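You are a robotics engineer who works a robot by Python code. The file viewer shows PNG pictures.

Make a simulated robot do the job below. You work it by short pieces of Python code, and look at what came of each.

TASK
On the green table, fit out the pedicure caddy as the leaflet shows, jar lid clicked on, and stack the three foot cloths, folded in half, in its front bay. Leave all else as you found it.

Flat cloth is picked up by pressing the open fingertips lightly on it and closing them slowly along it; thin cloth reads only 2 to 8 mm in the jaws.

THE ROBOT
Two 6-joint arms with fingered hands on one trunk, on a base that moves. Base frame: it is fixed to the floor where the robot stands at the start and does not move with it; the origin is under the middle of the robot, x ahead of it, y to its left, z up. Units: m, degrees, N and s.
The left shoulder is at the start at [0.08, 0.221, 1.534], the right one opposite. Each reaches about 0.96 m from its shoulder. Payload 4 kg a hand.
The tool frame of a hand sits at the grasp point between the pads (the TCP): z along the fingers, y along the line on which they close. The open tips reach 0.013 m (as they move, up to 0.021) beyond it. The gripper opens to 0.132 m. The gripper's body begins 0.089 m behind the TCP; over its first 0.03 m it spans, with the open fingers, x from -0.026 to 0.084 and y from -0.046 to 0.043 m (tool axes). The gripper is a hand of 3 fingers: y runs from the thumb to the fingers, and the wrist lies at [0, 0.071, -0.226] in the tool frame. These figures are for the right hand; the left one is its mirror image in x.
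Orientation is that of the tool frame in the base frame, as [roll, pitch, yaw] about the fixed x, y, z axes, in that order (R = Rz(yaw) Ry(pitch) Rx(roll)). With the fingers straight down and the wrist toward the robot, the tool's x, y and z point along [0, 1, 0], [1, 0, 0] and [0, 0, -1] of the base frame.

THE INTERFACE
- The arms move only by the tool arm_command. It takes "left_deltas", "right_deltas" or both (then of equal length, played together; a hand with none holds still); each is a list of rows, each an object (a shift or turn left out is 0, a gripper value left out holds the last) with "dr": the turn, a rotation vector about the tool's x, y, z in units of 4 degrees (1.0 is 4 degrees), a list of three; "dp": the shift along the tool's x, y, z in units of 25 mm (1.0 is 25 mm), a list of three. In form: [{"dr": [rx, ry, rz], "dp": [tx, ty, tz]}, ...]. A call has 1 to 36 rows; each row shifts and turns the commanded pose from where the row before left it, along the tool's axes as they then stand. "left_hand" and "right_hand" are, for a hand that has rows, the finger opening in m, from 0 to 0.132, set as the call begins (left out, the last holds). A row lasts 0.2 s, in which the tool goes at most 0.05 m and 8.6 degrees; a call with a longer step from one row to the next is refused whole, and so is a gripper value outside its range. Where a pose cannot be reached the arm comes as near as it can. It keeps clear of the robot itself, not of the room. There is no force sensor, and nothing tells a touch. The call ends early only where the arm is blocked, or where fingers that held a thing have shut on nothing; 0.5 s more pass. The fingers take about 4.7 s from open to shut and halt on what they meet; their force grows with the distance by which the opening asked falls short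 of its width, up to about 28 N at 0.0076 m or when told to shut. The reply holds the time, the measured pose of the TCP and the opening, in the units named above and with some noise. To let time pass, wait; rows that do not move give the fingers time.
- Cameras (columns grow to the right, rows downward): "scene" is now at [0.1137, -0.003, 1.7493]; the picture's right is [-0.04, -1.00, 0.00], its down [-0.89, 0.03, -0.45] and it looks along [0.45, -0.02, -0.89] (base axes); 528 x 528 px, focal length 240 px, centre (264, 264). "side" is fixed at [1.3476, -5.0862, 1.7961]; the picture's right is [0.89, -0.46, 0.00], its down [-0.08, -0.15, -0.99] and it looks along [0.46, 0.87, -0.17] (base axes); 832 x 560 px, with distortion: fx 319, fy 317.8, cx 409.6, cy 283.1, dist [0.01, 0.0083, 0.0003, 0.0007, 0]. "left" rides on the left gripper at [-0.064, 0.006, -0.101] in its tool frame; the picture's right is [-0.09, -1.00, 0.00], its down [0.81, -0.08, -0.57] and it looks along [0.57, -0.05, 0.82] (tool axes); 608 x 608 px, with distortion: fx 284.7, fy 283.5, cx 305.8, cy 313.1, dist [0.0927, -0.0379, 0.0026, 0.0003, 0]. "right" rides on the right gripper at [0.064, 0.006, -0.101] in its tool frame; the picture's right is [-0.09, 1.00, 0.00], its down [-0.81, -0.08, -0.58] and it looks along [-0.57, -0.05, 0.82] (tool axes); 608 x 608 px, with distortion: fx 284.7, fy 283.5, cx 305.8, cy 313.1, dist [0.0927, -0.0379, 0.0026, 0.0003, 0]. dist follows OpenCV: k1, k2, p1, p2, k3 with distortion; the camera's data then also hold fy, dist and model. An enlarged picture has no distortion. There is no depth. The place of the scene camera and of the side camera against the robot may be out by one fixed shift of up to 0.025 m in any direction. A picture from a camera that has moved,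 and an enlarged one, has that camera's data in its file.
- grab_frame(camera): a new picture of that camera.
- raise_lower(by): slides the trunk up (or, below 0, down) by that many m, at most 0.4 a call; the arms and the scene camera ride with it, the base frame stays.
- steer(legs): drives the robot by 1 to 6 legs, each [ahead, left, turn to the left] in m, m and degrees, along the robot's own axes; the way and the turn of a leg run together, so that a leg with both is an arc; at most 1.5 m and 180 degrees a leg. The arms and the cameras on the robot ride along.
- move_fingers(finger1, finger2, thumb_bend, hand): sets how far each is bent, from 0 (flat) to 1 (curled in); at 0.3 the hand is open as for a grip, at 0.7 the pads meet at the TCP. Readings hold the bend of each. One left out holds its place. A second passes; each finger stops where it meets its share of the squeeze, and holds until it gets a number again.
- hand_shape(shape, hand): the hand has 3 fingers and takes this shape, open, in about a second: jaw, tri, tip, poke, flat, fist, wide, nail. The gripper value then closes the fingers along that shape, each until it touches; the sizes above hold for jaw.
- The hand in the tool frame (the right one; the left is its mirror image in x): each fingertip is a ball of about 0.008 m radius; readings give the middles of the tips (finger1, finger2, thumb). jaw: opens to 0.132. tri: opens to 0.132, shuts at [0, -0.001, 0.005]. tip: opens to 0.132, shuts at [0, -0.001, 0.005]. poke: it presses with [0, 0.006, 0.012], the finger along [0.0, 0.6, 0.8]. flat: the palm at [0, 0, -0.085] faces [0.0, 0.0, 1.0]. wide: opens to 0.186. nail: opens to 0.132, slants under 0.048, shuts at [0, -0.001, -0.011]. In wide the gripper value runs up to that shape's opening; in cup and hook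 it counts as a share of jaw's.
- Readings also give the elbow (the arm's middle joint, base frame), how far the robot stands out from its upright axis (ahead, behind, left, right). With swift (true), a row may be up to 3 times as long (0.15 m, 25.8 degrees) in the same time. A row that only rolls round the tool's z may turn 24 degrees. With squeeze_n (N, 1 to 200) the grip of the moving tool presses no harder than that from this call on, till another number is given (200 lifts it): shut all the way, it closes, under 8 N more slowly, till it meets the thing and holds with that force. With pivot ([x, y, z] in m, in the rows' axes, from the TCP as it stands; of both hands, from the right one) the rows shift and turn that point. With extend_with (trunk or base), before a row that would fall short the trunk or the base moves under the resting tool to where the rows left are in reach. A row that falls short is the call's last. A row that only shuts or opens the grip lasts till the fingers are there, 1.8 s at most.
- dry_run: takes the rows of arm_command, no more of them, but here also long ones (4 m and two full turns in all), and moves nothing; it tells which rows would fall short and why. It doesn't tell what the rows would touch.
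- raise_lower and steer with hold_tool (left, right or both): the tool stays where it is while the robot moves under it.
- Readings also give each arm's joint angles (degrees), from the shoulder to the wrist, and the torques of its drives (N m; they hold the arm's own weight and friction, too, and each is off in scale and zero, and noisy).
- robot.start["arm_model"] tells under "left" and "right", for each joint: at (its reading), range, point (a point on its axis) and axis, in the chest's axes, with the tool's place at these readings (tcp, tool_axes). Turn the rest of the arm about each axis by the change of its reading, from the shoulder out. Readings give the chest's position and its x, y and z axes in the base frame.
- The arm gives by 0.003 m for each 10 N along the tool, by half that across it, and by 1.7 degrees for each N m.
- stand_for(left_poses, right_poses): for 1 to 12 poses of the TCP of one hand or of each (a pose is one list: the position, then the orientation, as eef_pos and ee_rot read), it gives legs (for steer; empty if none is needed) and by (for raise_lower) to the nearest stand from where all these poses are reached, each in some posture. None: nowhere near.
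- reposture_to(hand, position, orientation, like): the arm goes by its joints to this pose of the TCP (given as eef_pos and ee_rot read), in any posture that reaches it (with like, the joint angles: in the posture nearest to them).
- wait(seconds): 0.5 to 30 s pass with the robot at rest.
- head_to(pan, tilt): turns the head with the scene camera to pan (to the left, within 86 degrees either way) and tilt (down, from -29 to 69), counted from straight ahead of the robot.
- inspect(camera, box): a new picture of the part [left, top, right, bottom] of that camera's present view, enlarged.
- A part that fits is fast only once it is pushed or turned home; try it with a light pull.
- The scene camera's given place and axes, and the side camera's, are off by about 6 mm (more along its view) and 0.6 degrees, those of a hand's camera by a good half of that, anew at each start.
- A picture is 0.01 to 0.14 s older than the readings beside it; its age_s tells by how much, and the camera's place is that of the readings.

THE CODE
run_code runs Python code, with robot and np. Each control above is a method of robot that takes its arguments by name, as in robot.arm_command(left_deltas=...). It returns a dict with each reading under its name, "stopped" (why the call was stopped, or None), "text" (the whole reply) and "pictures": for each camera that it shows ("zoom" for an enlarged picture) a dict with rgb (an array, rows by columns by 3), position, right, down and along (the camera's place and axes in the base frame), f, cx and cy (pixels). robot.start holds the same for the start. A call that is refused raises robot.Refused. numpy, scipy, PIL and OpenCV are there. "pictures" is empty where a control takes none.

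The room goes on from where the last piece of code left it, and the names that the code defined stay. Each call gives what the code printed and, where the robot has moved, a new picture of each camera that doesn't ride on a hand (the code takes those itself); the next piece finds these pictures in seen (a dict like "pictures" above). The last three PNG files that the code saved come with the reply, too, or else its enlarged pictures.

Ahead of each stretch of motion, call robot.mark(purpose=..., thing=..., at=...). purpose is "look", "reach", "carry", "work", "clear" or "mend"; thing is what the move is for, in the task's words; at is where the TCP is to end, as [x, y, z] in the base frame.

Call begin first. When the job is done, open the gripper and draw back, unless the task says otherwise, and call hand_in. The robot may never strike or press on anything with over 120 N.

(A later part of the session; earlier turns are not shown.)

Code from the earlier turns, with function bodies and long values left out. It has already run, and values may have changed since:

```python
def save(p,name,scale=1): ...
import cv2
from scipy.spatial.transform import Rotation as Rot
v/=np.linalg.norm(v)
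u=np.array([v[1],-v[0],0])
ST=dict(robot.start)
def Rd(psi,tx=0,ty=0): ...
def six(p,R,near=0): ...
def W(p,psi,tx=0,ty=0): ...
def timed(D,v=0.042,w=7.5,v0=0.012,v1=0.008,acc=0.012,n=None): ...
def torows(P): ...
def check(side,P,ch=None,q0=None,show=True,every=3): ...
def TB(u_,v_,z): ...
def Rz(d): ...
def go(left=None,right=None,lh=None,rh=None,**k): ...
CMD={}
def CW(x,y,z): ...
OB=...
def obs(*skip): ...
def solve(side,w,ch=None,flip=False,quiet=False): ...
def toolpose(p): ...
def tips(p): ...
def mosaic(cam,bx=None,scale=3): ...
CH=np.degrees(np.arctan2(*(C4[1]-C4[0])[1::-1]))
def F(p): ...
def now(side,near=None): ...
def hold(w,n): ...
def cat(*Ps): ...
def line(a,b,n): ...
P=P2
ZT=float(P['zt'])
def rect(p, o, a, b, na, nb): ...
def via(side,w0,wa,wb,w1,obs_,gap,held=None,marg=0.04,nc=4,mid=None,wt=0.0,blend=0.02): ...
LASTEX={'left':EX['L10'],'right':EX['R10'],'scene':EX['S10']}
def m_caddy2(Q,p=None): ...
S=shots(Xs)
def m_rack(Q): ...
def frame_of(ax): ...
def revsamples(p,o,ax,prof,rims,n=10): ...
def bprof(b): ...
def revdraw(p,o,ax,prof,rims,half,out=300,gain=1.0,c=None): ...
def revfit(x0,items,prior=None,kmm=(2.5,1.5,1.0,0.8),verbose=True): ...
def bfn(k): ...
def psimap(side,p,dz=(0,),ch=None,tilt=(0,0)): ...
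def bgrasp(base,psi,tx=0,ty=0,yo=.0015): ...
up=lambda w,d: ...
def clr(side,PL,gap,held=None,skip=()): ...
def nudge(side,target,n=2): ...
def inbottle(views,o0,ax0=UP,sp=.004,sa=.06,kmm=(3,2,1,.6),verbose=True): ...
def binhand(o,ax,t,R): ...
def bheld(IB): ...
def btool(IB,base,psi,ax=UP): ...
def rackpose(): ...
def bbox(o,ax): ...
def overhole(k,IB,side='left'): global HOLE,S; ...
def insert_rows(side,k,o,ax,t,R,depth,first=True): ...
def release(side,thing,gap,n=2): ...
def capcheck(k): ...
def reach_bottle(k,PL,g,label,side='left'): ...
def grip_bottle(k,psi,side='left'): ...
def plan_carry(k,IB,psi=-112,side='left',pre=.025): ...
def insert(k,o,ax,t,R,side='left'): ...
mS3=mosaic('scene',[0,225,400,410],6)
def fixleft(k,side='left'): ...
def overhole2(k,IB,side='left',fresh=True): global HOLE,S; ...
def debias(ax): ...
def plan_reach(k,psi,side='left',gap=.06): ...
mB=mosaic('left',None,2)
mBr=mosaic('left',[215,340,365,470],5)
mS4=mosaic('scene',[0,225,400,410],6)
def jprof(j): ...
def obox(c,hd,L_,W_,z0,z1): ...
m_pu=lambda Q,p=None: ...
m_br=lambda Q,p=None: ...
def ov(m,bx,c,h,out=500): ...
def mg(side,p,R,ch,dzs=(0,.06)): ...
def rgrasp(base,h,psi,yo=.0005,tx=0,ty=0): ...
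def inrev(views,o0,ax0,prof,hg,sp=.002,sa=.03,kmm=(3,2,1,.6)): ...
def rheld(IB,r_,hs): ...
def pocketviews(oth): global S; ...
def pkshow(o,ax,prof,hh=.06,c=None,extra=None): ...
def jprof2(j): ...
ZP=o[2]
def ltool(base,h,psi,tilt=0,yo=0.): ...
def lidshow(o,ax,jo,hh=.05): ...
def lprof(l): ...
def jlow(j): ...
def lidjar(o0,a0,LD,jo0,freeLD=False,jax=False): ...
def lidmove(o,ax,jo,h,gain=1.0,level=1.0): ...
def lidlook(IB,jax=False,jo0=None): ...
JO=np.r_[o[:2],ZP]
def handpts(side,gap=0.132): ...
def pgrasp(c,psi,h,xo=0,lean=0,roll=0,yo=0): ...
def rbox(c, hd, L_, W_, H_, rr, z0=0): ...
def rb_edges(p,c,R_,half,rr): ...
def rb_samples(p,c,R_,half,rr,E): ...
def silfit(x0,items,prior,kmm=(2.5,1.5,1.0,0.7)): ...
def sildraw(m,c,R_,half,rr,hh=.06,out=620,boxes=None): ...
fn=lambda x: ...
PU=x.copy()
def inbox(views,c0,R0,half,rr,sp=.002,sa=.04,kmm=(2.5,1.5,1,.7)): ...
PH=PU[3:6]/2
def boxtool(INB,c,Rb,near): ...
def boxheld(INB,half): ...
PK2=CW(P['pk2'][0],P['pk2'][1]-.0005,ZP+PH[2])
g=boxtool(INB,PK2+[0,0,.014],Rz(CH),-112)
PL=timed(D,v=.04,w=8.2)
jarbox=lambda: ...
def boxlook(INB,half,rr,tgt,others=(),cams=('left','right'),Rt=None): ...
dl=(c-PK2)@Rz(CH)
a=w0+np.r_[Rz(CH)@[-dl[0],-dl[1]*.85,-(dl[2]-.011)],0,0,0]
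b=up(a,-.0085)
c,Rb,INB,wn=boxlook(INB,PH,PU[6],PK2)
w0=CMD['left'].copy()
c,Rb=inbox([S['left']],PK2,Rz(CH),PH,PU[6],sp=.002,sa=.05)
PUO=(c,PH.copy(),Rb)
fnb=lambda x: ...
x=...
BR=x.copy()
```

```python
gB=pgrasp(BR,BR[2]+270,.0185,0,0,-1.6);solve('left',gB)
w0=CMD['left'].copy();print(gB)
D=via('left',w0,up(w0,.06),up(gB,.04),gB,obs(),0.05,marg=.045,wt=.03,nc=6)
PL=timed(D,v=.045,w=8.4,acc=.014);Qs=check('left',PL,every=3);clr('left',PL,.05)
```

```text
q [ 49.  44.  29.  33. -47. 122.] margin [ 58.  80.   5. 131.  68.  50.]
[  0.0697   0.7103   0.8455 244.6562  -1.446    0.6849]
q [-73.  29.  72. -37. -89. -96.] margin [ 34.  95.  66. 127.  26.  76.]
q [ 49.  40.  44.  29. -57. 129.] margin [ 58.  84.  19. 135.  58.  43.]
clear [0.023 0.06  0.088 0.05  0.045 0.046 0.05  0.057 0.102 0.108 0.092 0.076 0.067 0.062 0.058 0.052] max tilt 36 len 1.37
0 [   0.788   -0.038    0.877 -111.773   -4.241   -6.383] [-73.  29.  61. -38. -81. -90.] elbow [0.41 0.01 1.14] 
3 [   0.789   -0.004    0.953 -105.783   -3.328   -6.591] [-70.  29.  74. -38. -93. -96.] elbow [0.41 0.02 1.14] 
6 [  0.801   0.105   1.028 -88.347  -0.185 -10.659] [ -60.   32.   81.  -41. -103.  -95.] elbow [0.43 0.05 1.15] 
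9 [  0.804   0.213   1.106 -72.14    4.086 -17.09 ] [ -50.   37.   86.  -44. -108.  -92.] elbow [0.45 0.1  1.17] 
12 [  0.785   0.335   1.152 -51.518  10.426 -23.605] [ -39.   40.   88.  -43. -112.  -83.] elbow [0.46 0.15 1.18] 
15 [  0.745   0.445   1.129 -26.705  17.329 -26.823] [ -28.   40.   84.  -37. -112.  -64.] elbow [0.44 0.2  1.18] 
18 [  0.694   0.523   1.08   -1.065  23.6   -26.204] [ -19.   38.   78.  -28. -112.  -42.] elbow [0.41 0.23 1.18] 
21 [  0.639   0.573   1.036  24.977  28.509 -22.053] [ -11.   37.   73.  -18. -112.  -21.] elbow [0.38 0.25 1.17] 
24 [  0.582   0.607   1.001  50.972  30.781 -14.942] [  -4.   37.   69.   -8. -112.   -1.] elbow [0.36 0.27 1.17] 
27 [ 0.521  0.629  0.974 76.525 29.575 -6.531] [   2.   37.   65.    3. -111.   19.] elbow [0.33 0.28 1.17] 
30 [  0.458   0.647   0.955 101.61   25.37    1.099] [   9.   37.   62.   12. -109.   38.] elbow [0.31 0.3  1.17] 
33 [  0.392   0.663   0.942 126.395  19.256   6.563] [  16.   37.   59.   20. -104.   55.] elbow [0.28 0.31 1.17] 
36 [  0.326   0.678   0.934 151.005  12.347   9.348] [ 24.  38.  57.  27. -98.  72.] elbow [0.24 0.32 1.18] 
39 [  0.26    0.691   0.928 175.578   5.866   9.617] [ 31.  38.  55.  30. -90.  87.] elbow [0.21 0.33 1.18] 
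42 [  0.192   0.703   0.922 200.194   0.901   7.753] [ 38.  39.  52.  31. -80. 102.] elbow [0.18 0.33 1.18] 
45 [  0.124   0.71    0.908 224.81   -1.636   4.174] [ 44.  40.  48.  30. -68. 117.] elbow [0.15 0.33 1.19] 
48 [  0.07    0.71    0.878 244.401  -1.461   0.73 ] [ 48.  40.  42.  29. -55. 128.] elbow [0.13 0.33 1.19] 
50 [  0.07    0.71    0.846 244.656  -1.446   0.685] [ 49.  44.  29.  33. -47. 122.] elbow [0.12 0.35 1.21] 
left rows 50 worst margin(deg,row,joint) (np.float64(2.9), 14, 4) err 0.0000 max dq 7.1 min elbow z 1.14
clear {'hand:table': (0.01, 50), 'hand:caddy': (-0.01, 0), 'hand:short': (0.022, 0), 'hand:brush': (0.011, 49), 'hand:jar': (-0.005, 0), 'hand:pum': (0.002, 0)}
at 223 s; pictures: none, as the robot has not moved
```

```python
qa=solve('left',W(CW(.2,.1,ZT+.15),-90,-2,-8),quiet=True);qb=solve('left',six(TB(.33,.62,ZT+.11),Rot.from_rotvec(np.radians(22)*np.array([np.sin(.5),-np.cos(.5),0])).as_matrix()@Rd(10),10));qc=solve('left',six(TB(.42,.9,ZT+.09),Rot.from_rotvec(np.radians(15)*np.array([np.sin(1.4),-np.cos(1.4),0])).as_matrix()@Rd(130),130))
D=via('left',w0,up(w0,.06),up(gB,.04),gB,obs(),0.05,marg=.045,wt=.03,nc=6,mid=[qa,qb,qc])
PL=timed(D,v=.045,w=8.4,acc=.014);Qs=check('left',PL,every=3);clr('left',PL,.05)
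```

```text
q [ -14.  -10.  122.  -19. -124.  -39.] margin [ 93.  56.  25. 145.  -9. 133.]
q [  34.   13.   91.   31. -119.   47.] margin [ 73.  79.  56. 133.  -4. 125.]
q [-73.  29.  72. -37. -89. -96.] margin [ 34.  95.  66. 127.  26.  76.]
q [ 49.  40.  44.  29. -57. 129.] margin [ 58.  84.  19. 135.  58.  43.]
clear [0.023 0.047 0.048 0.044 0.054 0.059 0.044 0.056 0.054 0.06  0.057 0.046 0.049 0.051 0.05  0.047] max tilt 36 len 1.12
0 [   0.788   -0.038    0.877 -111.773   -4.241   -6.383] [-73.  29.  61. -38. -81. -90.] elbow [0.41 0.01 1.14] 
3 [   0.787   -0.016    0.96  -105.249   -4.392   -8.126] [-71.  28.  76. -38. -94. -94.] elbow [0.41 0.02 1.14] 
6 [  0.766   0.066   0.997 -81.427  -5.31  -15.496] [ -62.   24.   89.  -36. -105.  -83.] elbow [0.39 0.05 1.12] 
9 [  0.729   0.143   0.989 -57.511  -3.823 -23.636] [ -53.   17.   98.  -31. -110.  -67.] elbow [0.35 0.08 1.1 ] 
12 [  0.682   0.203   0.963 -32.915   0.823 -30.254] [ -44.   10.  104.  -23. -112.  -49.] elbow [0.3  0.09 1.08] 
15 [  0.633   0.249   0.937  -7.497   7.903 -33.294] [ -36.    3.  107.  -14. -112.  -30.] elbow [0.26 0.09 1.08] 
18 [  0.589   0.291   0.917  18.4    15.821 -31.77 ] [ -28.   -0.  108.   -6. -112.  -11.] elbow [0.23 0.09 1.07] 
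21 [  0.553   0.34    0.908  44.3    22.473 -26.051] [ -19.   -0.  106.    3. -112.    7.] elbow [0.23 0.09 1.07] 
24 [  0.517   0.396   0.905  69.867  25.984 -17.584] [ -10.    3.  103.   11. -112.   24.] elbow [0.24 0.11 1.08] 
27 [ 0.474  0.456  0.908 94.932 25.448 -8.408] [   0.    7.   98.   18. -112.   40.] elbow [0.25 0.14 1.08] 
30 [  0.419   0.511   0.913 119.491  21.172  -0.54 ] [  10.   12.   93.   25. -110.   57.] elbow [0.25 0.17 1.09] 
33 [  0.357   0.558   0.915 143.724  14.563   4.681] [  19.   17.   87.   30. -106.   72.] elbow [0.24 0.21 1.1 ] 
36 [  0.291   0.601   0.916 167.921   7.497   6.965] [ 28.  22.  79.  32. -99.  87.] elbow [0.22 0.24 1.12] 
39 [  0.22    0.642   0.916 192.317   1.666   6.859] [ 36.  28.  70.  33. -89. 101.] elbow [0.19 0.28 1.14] 
42 [  0.147   0.68    0.909 216.895  -1.761   4.706] [ 42.  34.  59.  31. -76. 114.] elbow [0.16 0.3  1.16] 
45 [  0.082   0.706   0.891 239.801  -1.859   1.435] [ 48.  39.  47.  29. -60. 127.] elbow [0.14 0.32 1.18] 
48 [  0.07    0.71    0.846 244.656  -1.446   0.685] [ 49.  44.  29.  33. -47. 122.] elbow [0.12 0.35 1.21] 
left rows 48 worst margin(deg,row,joint) (np.float64(3.0), 25, 4) err 0.0000 max dq 7.2 min elbow z 1.07
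clear {'hand:table': (0.01, 48), 'hand:caddy': (-0.01, 0), 'hand:short': (0.022, 0), 'hand:brush': (0.011, 47), 'hand:jar': (-0.005, 0), 'hand:pum': (0.002, 0)}
at 223 s; pictures: none, as the robot has not moved
```

```python
d=robot.dry_run(left_deltas=torows(PL[:31]));print(d['text'][:200])
assert 'every row is in reach' in d['text']
robot.mark(purpose='reach',thing='brush',at=[float(x) for x in gB[:3]])
r=go(left=PL[:31]);assert r['stopped'] is None
d=robot.dry_run(left_deltas=torows(PL[30:]));print(d['text'][:200])
assert 'every row is in reach' in d['text']
r=go(left=PL[30:],lh=.05)
z=mosaic('left',[60,100,540,560],3);z['tag']='x'
BH=np.r_[BR[3:5]/2,(BR[5]-BR[7])/2];bc=np.r_[BR[:2],ZT+(BR[5]+BR[7])/2]
x=silfit(BR,[(m,fnb) for m in(z,mBr)],np.r_[.003,.003,1,.001,.002,.002,.001,.002],kmm=(3,2,1,.7));print(x.round(4))
save(sildraw(z,*fnb(x),.06,900),'a.png')
```

```text
every row is in reach
left fingertips at the last pose, as now bent (base frame): [[0.416, 0.542, 0.919], [0.395, 0.531, 0.913], [0.435, 0.486, 0.898]]
t 229.5 stopped None
left at [  0.4183   0.5112   0.9123 119.3091  20.9219  -0.7301] err [-1.   0.5 -0.3 -0.2 -0.3 -0.2] gap 0.0453 q [10.1, 11.6, 0.0, 94.4, 25.1, -110.3, 56.7]
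every row is in reach
left fingertips at the last pose, as now bent (base frame): [[0.047, 0.69, 0.84], [0.068, 0.68, 0.839], [0.084, 0.741, 0.839]]
t 234.6 stopped None
left at [  0.0707   0.7115   0.8438 244.2953  -1.752    0.5104] err [ 1.   1.2 -1.7 -0.4 -0.3 -0.2] gap 0.0498 q [48.7, 42.6, 0.0, 32.7, 32.7, -49.4, 123.2]
[(38, 0.09), (38, 0.06)]
[  0.0687   0.7089 -25.3933   0.0753   0.0274   0.0258   0.0022   0.0134]
at 235 s; pictures: scene, side, a.png
```

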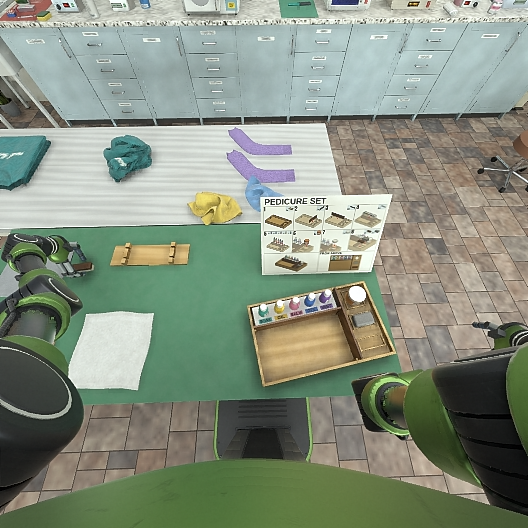

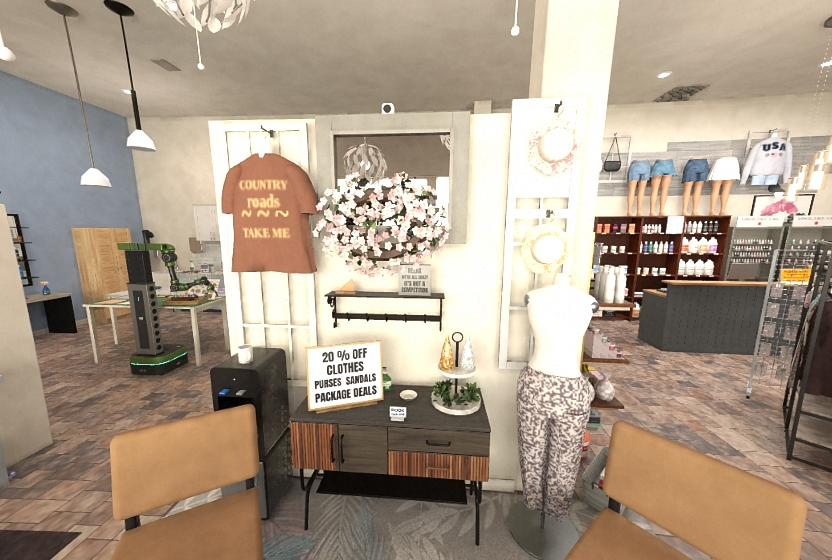

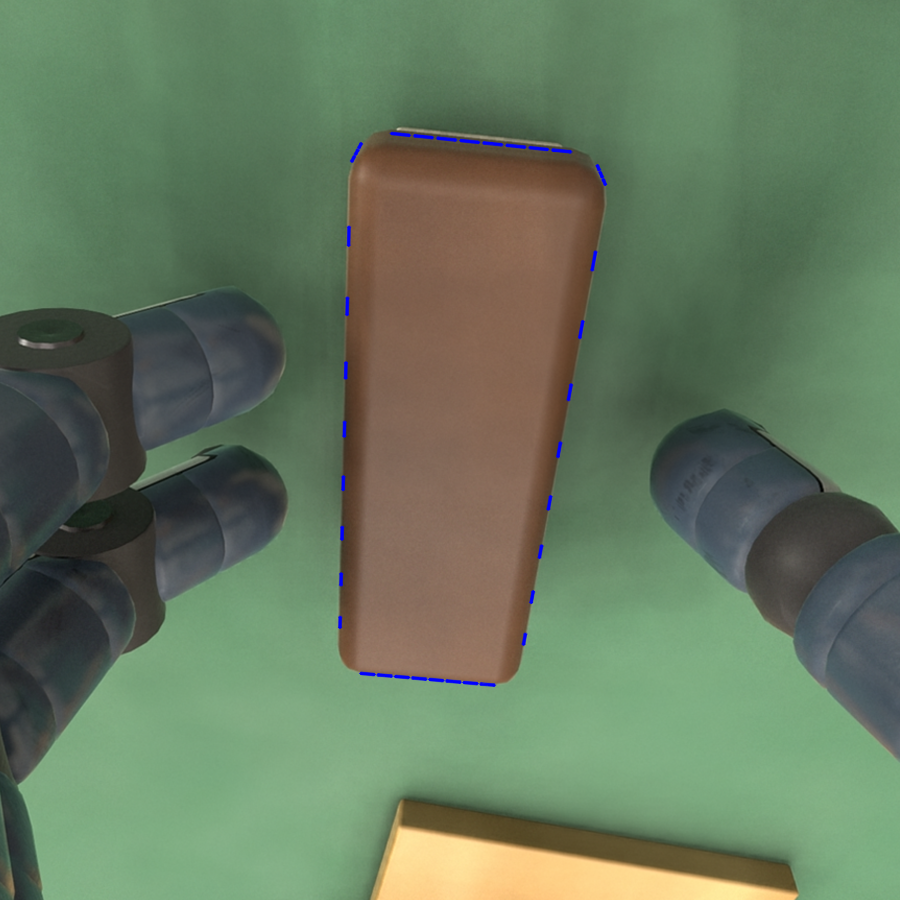

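```python
BR=x.copy();BH=np.r_[BR[3:5]/2,(BR[5]-BR[7])/2];bc=np.r_[BR[:2],ZT+(BR[5]+BR[7])/2]
gB=pgrasp(BR,BR[2]+270,.0198,0,0,-2.0,yo=-.0005);PL=nudge('left',gB,2);PL=cat(PL,hold(PL[-1],3))
r=go(left=PL,lh=0.0,squeeze_n=10);print(ST['left_fingertips'])
z=mosaic('left',[100,80,520,540],3);z['tag']='x';print('tip z',(tips(z)[:,2]-ZT).round(4))
c,Rb=inbox([z],bc,Rz(BR[2]),BH,BR[6],sa=.02);t,R=toolpose(z)
print('moved',((c-bc)*1e3).round(1),Rot.from_matrix(Rz(BR[2]).T@Rb).as_rotvec(degrees=True).round(1))
save(sildraw(z,c,Rb,BH,BR[6],.06,700),'a.png')
INB=(R.T@(c-t),R.T@Rb);OB.pop('brush')
PK3=CW(P['pk3'][0],P['pk3'][1],ZP+bc[2]-ZT)
w0=CMD['left'].copy();g=boxtool(INB,PK3+[0,0,.014],Rz(CH+180),68);print(g.round(3))
hd_=boxheld((INB[0]-INB[1][:,2]*.0067,INB[1]),np.r_[BH[:2],.0129])
qb=solve('left',W(TB(.3,.75,ZT+.1),180),quiet=True);qa=solve('left',W(CW(.15,.08,ZT+.14),110),quiet=True)
D=via('left',w0,up(w0,.03),up(g,.03),g,obs(),0.028,held=hd_,marg=.04,wt=.05,nc=5,mid=[qb,qa])
PL=timed(D,v=.043,w=8.4);Qs=check('left',PL,every=3);clr('left',PL,.028,hd_)
```

```text
t 236.2 stopped None
left at [  0.0681   0.7101   0.8472 244.803   -1.4531   0.9047] err [ 1.3  2.2 -1.4 -0.1 -0.  -0.1] gap 0.0252 q [48.8, 41.2, 0.0, 35.8, 31.5, -50.4, 124.7]
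[[-0.0124, 0.0191, 0.005], [0.0114, 0.0183, 0.005], [0.0001, -0.0217, 0.0038]]
tip z [0.0205 0.0204 0.0204]
[(38, 0.07)]
moved [0.5 2.2 0.1] [-0.2 -0.2  0.9]
[ 0.772 -0.111  0.895 67.388  1.421 -0.967]
q [ 49.  39.  45.  28. -56. 130.] margin [ 58.  85.  21. 136.  59.  42.]
q [-68.  39.  53.  38. -98.  82.] margin [ 39.  85.  31. 126.  17.  90.]
clear [0.032 0.038 0.048 0.051 0.053 0.06  0.07  0.109 0.09  0.045 0.052 0.055 0.045 0.04  0.05  0.048] max tilt 4 len 1.18
0 [  0.067   0.708   0.849 244.948  -1.437   1.053] [ 49.  41.  35.  31. -50. 125.] elbow [0.13 0.34 1.19] 
3 [  0.117   0.698   0.907 233.519  -2.175   0.645] [ 45.  36.  56.  30. -68. 126.] elbow [0.15 0.31 1.17] 
6 [  0.233   0.649   0.925 210.645  -3.46    1.24 ] [ 36.  29.  70.  33. -83. 120.] elbow [0.19 0.28 1.14] 
9 [  0.34    0.58    0.931 189.789  -3.91    1.985] [ 25.  23.  81.  36. -92. 115.] elbow [0.23 0.25 1.12] 
12 [  0.436   0.499   0.947 169.357  -3.644   2.571] [  12.   18.   90.   39. -101.  112.] elbow [0.25 0.21 1.1 ] 
15 [  0.523   0.407   0.968 149.376  -3.007   2.893] [  -2.   16.   96.   41. -107.  111.] elbow [0.28 0.19 1.1 ] 
18 [  0.602   0.309   0.987 130.66   -2.522   2.838] [ -17.   18.   97.   44. -111.  110.] elbow [0.32 0.17 1.1 ] 
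21 [  0.671   0.203   1.    113.153  -2.173   2.725] [ -32.   22.   93.   45. -112.  109.] elbow [0.36 0.14 1.11] 
24 [ 0.728  0.089  1.003 96.023 -1.392  2.551] [ -46.   28.   84.   44. -111.  104.] elbow [0.4  0.11 1.13] 
27 [ 0.766 -0.029  0.979 79.306 -0.038  1.415] [ -60.   35.   68.   42. -106.   94.] elbow [0.44 0.06 1.16] 
30 [ 0.772 -0.109  0.925 67.772  1.363 -0.862] [-68.  39.  53.  38. -98.  82.] elbow [0.46 0.02 1.18] 
32 [ 0.772 -0.111  0.895 67.388  1.421 -0.967] [-68.  40.  46.  38. -93.  79.] elbow [0.46 0.02 1.18] 
left rows 32 worst margin(deg,row,joint) (np.float64(3.0), 21, 4) err 0.0000 max dq 7.2 min elbow z 1.10
clear {'hand:table': (0.013, 0), 'hand:caddy': (0.009, 32), 'hand:pum': (0.02, 32), 'held:table': (0.002, 0), 'held:caddy': (-0.002, 32), 'held:short': (0.021, 32)}
at 236 s; pictures: scene, side, a.png
```

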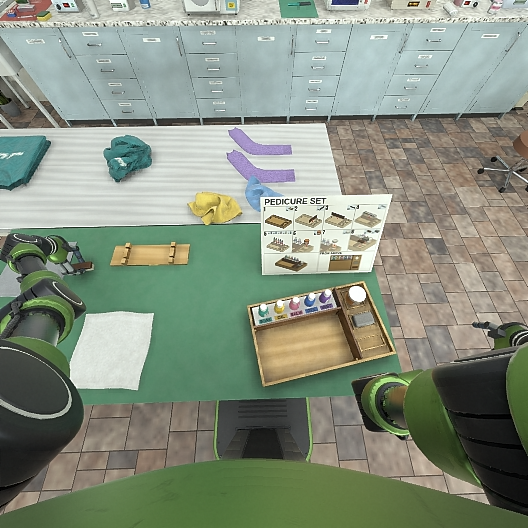

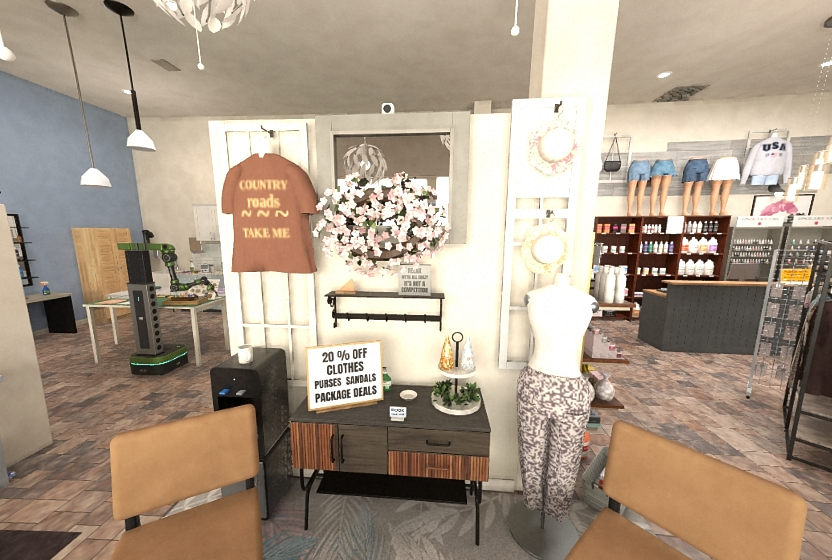

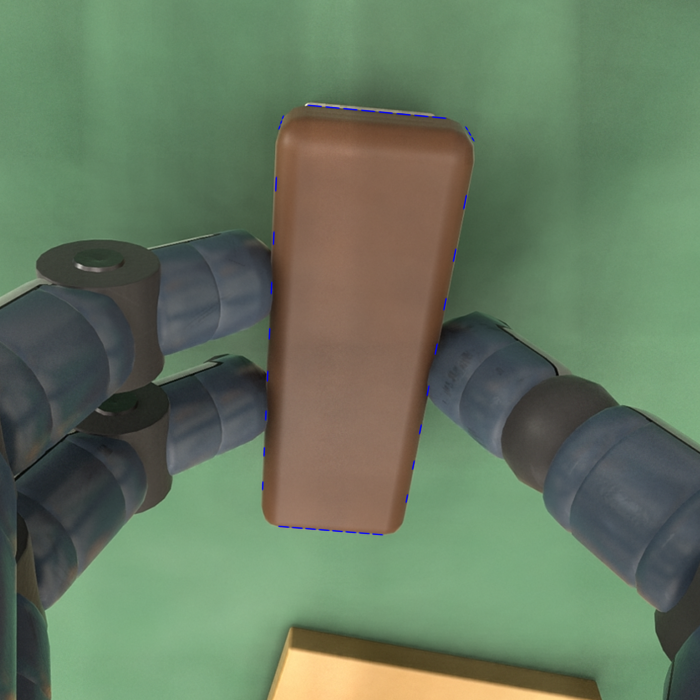

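```python
d=robot.dry_run(left_deltas=torows(PL));print(d['text'][:100])
assert 'every row is in reach' in d['text']
robot.mark(purpose='carry',thing='brush',at=[float(x) for x in g[:3]-[0,0,.014]])
r=go(left=PL)
LASTEX['left']=np.zeros(6)
c,Rb,INB,wn=boxlook(INB,BH,BR[6],PK3,others=[PUO,(PK3+[0,0,.003],np.array([.037,.014,.008]),Rz(CH))],Rt=Rz(CH+180))
```

```text
every row is in reach
left fingertips at the last pose, as now bent (base frame): [[0.788, -0.099, 0
t 243.9 stopped None
left at [ 0.7701 -0.1126  0.8958 67.4039  1.2696 -0.8533] err [-1.8 -1.6  0.8  0.  -0.2  0.1] gap 0.0252 q [-68.5, 38.4, 0.0, 49.1, 37.8, -94.4, 79.8]
n/median mm per view: [(425, 0.16), (271, 0.22), (149, 0.23)]
  ex_L53 [-0.1752  0.0848 -0.0327 -0.0683 -1.6642 -0.5532] +- [0.0763 0.0322 0.0229 0.1161 0.2292 0.1362]
  ex_R53 [-0.0298 -0.0567 -0.0239  0.614  -0.9916  0.3105] +- [0.0533 0.0501 0.0687 0.5832 0.2739 0.4181]
  ex_S53 [ 0.0158  0.0322 -0.0364  0.4102 -0.0396 -0.3459] +- [0.0842 0.0792 0.0468 1.0992 1.2408 0.7921]
[(38, 0.06), (35, 0.07)]
centre - goal (caddy, mm) [ 0.2 -4.  15.1] rot [0.7 0.9 0.3]
at 244 s; pictures: scene, side, a.png
```

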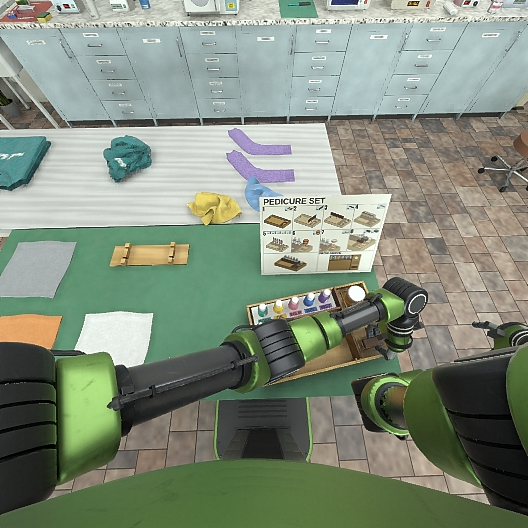

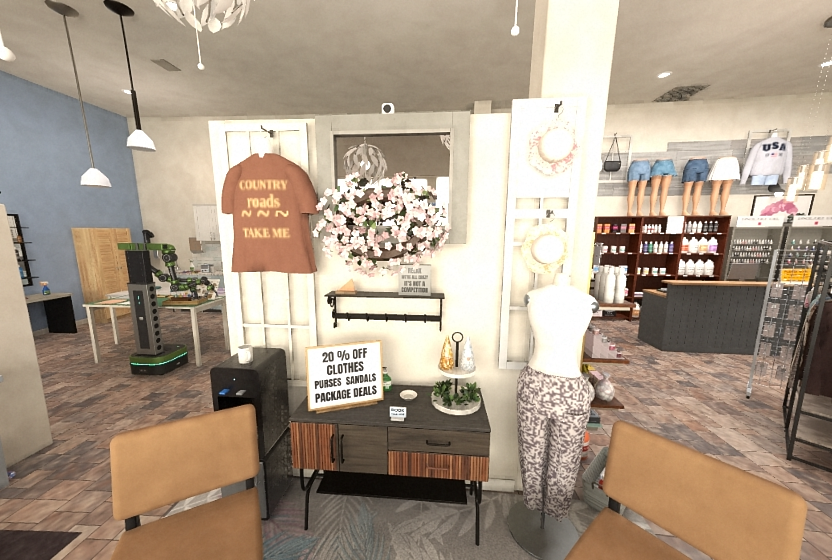

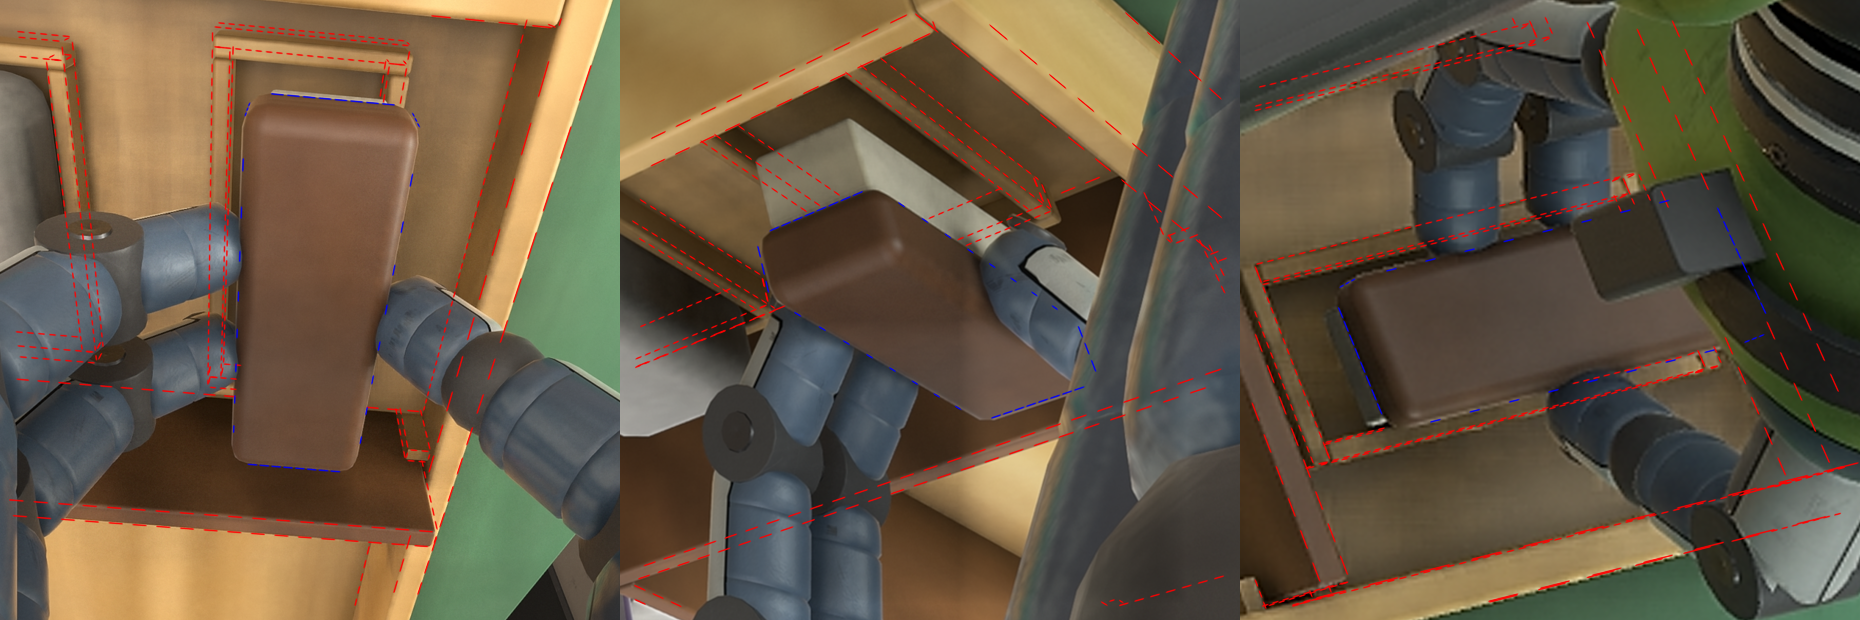

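```python
w0=CMD['left'].copy();dl=(c-PK3)@Rz(CH)
a=w0+np.r_[Rz(CH)@[-dl[0]-.0003,-dl[1]*.85,-(dl[2]-.011)],0,0,0];b=up(a,-.0108)
r=go(left=cat(line(w0,a,2),line(a,b,3)))
c,Rb,INB,wn=boxlook(INB,BH,BR[6],PK3,others=[PUO,(PK3-[0,0,.012],np.array([.037,.014,.008]),Rz(CH))],Rt=Rz(CH+180))
```

```text
t 245.3 stopped None
left at [ 0.7705 -0.1089  0.8807 67.4026  1.308  -0.761 ] err [-2.3 -1.3  0.7  0.  -0.1  0.2] gap 0.0252 q [-68.1, 39.1, 0.0, 45.3, 37.7, -92.2, 77.6]
n/median mm per view: [(449, 0.17), (240, 0.19), (152, 0.23)]
  ex_L54 [-0.2628  0.1941 -0.0413  1.2041 -1.607  -0.5696] +- [0.0805 0.0369 0.0252 0.1141 0.2251 0.1333]
  ex_R54 [-0.0162 -0.0481 -0.0349  0.5381 -0.9578  0.2147] +- [0.0582 0.053  0.0736 0.6038 0.2747 0.4698]
  ex_S54 [ 0.0171  0.031  -0.0325  0.3617 -0.0089 -0.3328] +- [0.0841 0.0813 0.0477 1.1184 1.2484 0.825 ]
[(35, 0.21), (33, 0.03)]
centre - goal (caddy, mm) [ 0.6 -1.6  1.2] rot [ 1.1 -0.2  0.7]
at 245 s; pictures: scene, side, a.png
```

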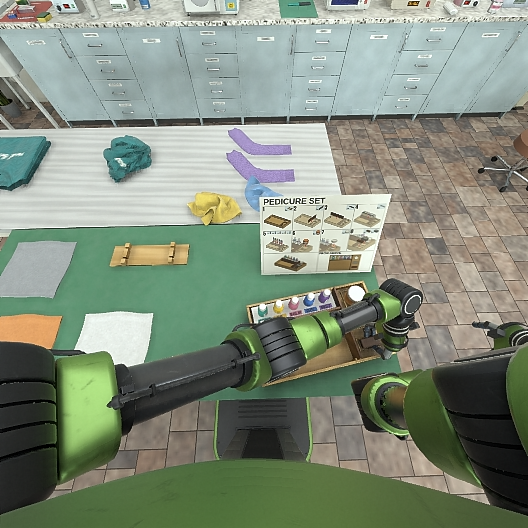

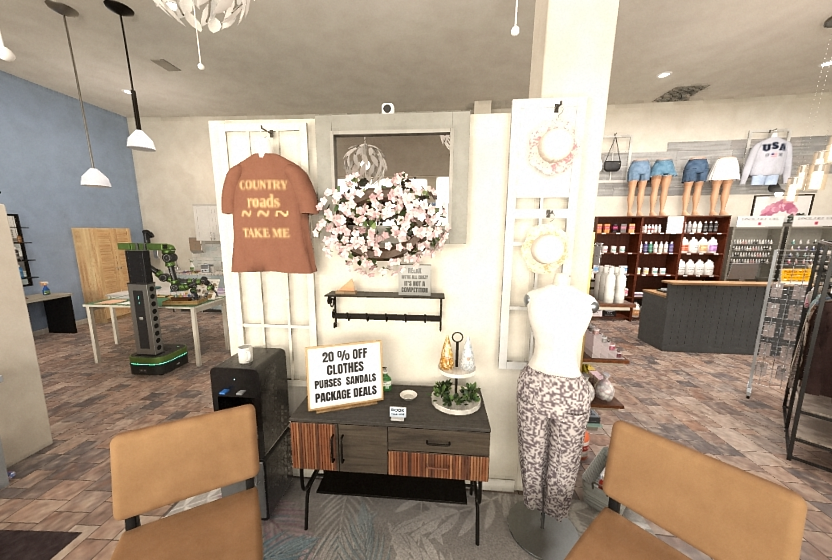

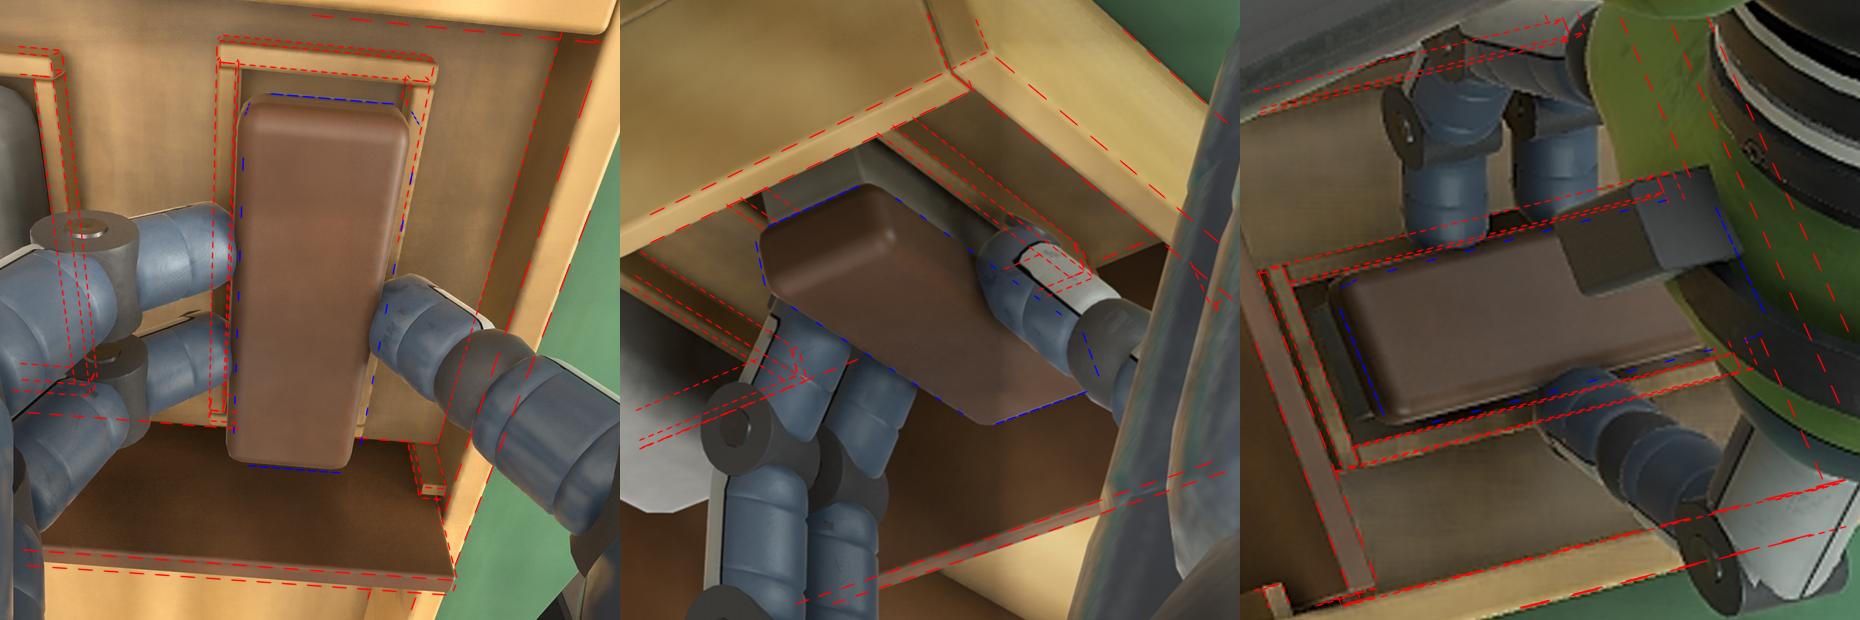

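```python
r=release('left','brush',.037)
pocketviews([jarbox(),PUO,(PK3-[0,0,.006],np.array([.039,.015,.014]),Rz(CH))])
c,Rb=inbox([S['left'],S['right']],PK3,Rz(CH),BH,BR[6],sp=.002,sa=.03,kmm=(1.5,1,.7))
print('centre - goal (caddy, mm)',((c-PK3)@Rz(CH)*1e3).round(1),'rot',Rot.from_matrix(Rz(CH).T@Rb).as_rotvec(degrees=True).round(1))
save(np.hstack([sildraw(S[c_],c,Rb,BH,BR[6],.06,700,m_caddy2(P)) for c_ in('left','right')]),'a.png')
OB['brush']=(PK3-[0,0,.006],np.array([.038,.014,.013]),Rz(CH))
def tview(m,u0,u1,v0,v1,z,s=.0006,grid=.05):
    im=rect(F(m),TB(u1,v1,z),-v*s,-u*s,int((v1-v0)/s),int((u1-u0)/s)).copy()
    if grid:
        for a in np.arange(np.ceil(u0/grid)*grid,u1,grid):
            y=int(round((u1-a)/s));cv2.line(im,(0,y),(im.shape[1],y),(255,0,0),1);cv2.putText(im,'%.2f'%a,(2,y-2),0,.45,(0,0,0),1)
        for a in np.arange(np.ceil(v0/grid)*grid,v1,grid):
            x_=int(round((v1-a)/s));cv2.line(im,(x_,0),(x_,im.shape[0]),(255,0,0),1);cv2.putText(im,'%.2f'%a,(x_+2,12),0,.45,(0,0,0),1)
    return im
save(tview(mS4,-.02,.7,.75,1.6,ZT+.004),'b.png')
```

```text
t 246.7 stopped None
left at [ 0.7704 -0.1089  0.8803 67.5039  1.271  -0.8511] err [-2.4 -1.3  0.3  0.1 -0.2  0.1] gap 0.0357 q [-68.1, 39.1, 0.0, 45.3, 37.7, -92.1, 77.6]
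n/median mm per view: [(407, 0.13), (231, 0.19), (155, 0.23)]
  ex_L55 [-0.1059  0.0725 -0.0321  1.0938 -1.9679 -0.3199] +- [0.0788 0.041  0.0246 0.1103 0.209  0.1342]
  ex_R55 [-0.0335 -0.0725 -0.0687  0.2579 -0.8739  0.3717] +- [0.0551 0.0522 0.0663 0.5534 0.2703 0.4447]
  ex_S55 [ 0.0207  0.0291 -0.0253  0.4197 -0.0633 -0.5509] +- [0.0843 0.0814 0.0474 1.1196 1.2498 0.8244]
[(38, 0.13), (35, 0.16)]
centre - goal (caddy, mm) [ 0.6 -0.6  0.9] rot [-0.1 -0.4  0.5]
at 247 s; pictures: scene, side, a.png, b.png
```

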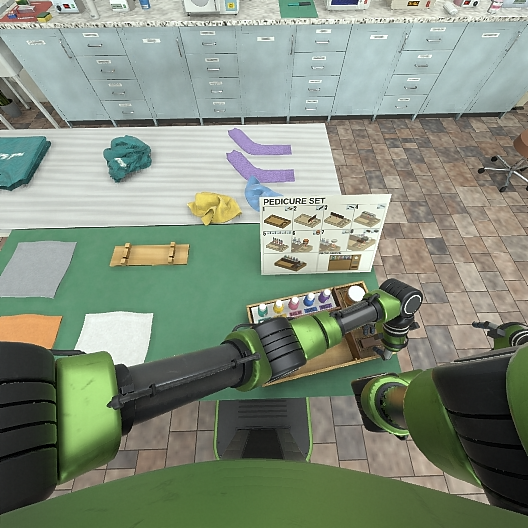

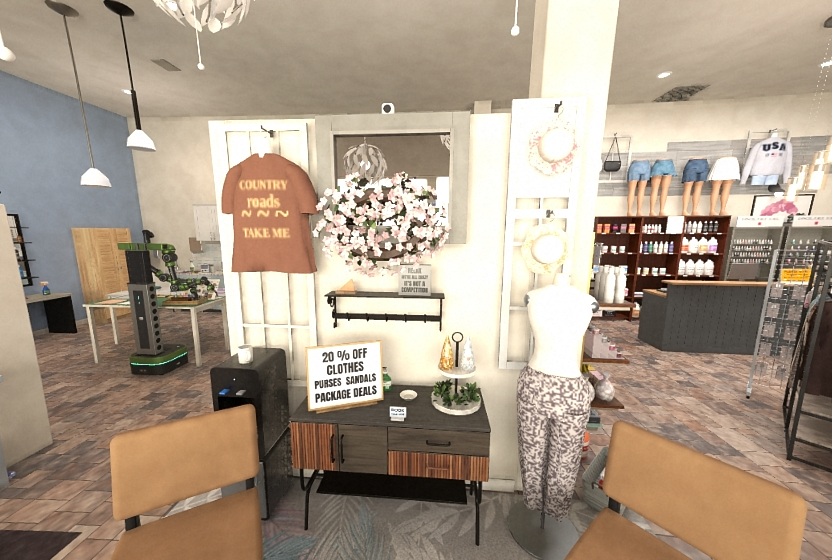

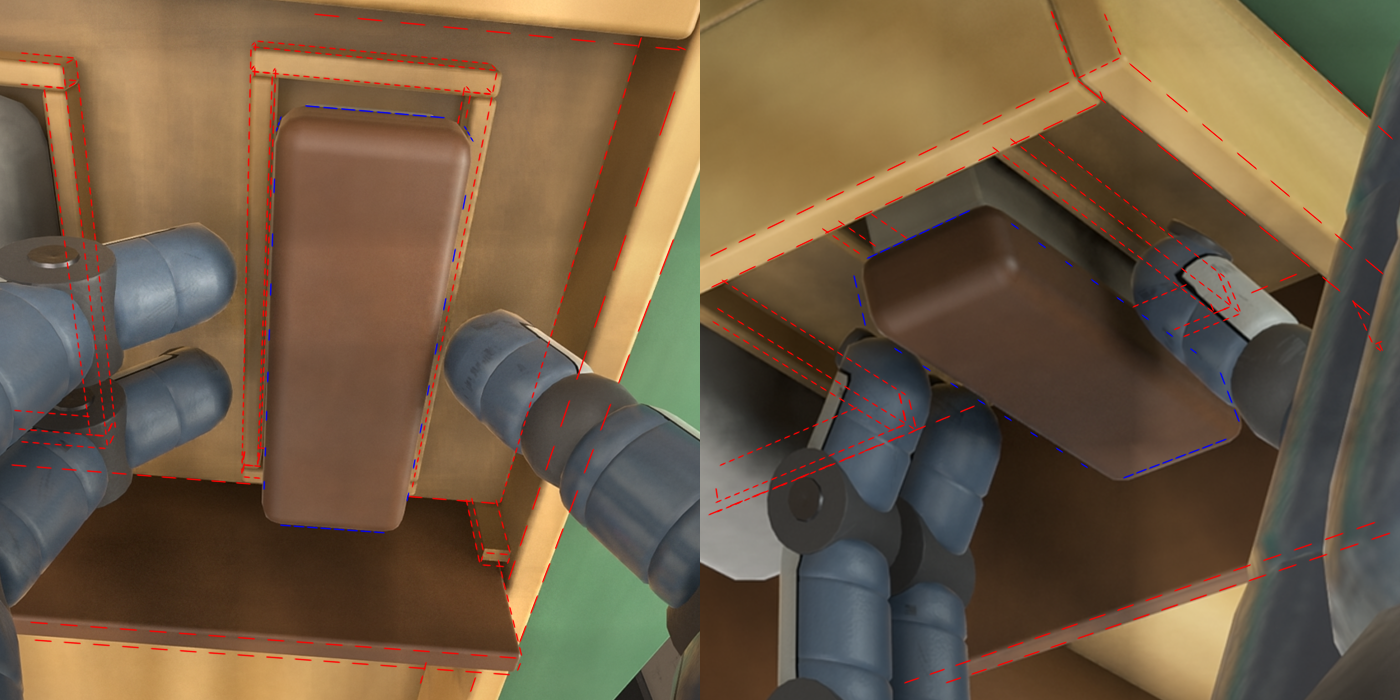

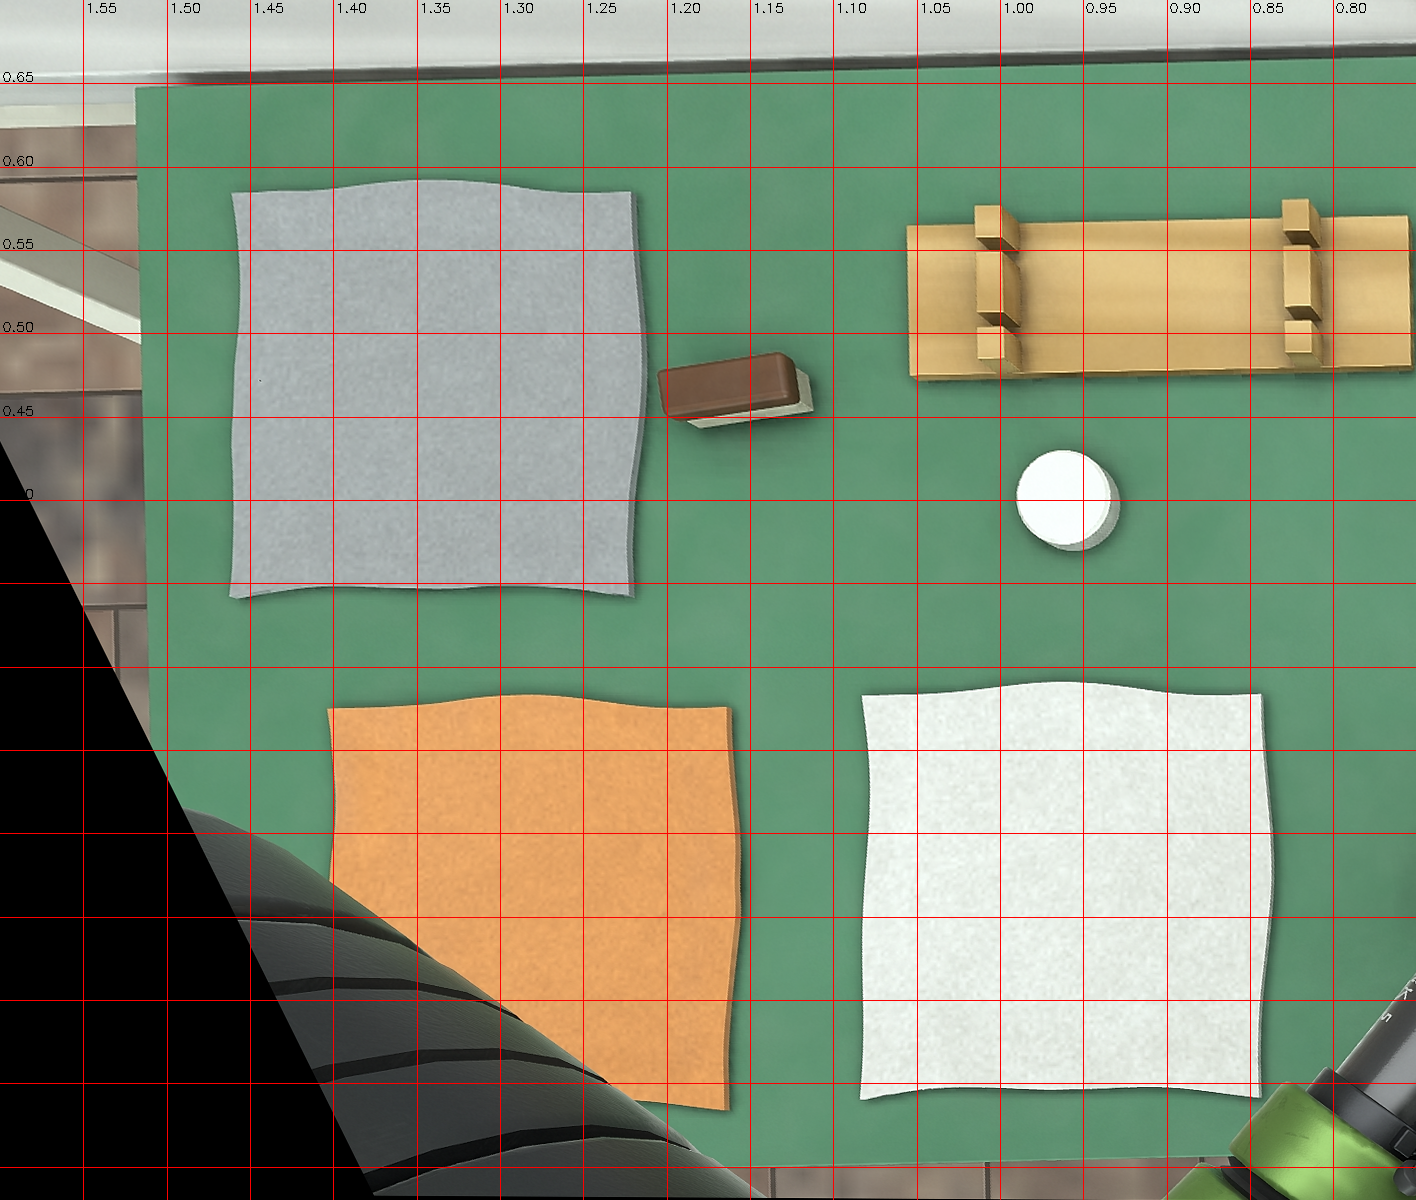

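```python
print({k:v_ for k,v_ in ST.items() if 'stand' in k or 'ahead' in k or 'robot' in k or 'elbow' in k})
print({k:v_ for k,v_ in robot.start.items() if 'stand' in k or 'ahead' in k})
print(robot.start['text'][:1500])
mRR=mosaic('right',None,3);mRR['tag']='R55'
save(cv2.resize(mRR['rgb'],None,fx=.6,fy=.6,interpolation=cv2.INTER_AREA),'a.png')
save(np.hstack([tview(mRR,-.6,.5,-.1,.9,z_,.0014,.1) for z_ in(0,.22)]),'b.png')
sd=robot.inspect(camera='side',box=[60,200,260,400])['pictures']['zoom'];save(sd,'c.png')
```

```text
{'left_elbow': [0.462, 0.019, 1.18], 'right_elbow': [0.604, -0.186, 1.072], 'robot x, y, heading': [0.3379, -0.117, 56.6], 'stands out': [0.37, 0.29, 0.32, 0.7]}
{'stands out': [0.74, 0.29, 0.35, 0.35]}
t: 0.0
left_eef_pos: [0.6091, 0.3033, 0.9331]
left_ee_rot: [-179.9, 0.0, 90.0]
left_finger_gap: 0.132
left_shape: jaw
left_bend: [0.3, 0.3, 0.3]
left_fingertips: [[-0.0126, 0.0741, 0.0049], [0.0119, 0.0742, 0.004], [0.0, -0.0748, 0.0039]]
left_joint angles: [7.9, 41.9, 0.0, 34.3, -5.6, -115.6, -8.5]
left_joint torques: [-2.23, 20.03, 0.21, 5.74, -0.24, -0.38, -0.13]
left_elbow: [0.356, 0.259, 1.28]
right_eef_pos: [0.6072, -0.3081, 0.933]
right_ee_rot: [-179.9, 0.0, 90.0]
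right_finger_gap: 0.132
right_shape: jaw
right_bend: [0.3, 0.3, 0.3]
right_fingertips: [[0.0119, 0.0746, 0.0051], [-0.0121, 0.0741, 0.0054], [-0.0002, -0.0752, 0.0043]]
right_joint angles: [8.4, 41.4, 0.0, 35.1, -5.9, -116.0, -9.0]
right_joint torques: [0.89, 19.75, -0.8, 6.5, -0.12, -0.66, 0.0]
right_elbow: [0.354, -0.261, 1.278]
trunk travel left (down, up): [-0.786, 0.054]
robot x, y, heading: [0.0004, 0.0011, -0.1]
stands out: [0.74, 0.29, 0.35, 0.35]
chest position: [0.0056, -0.0, 1.5337]
chest axes: [[1.0, 0.0, -0.0037], [0.0, 1.0, 0.0], [0.0037, 0.0, 1.0]]
head pan, tilt: [-2.2, 62.9]
at 247 s; pictures: a.png, b.png, c.png
```

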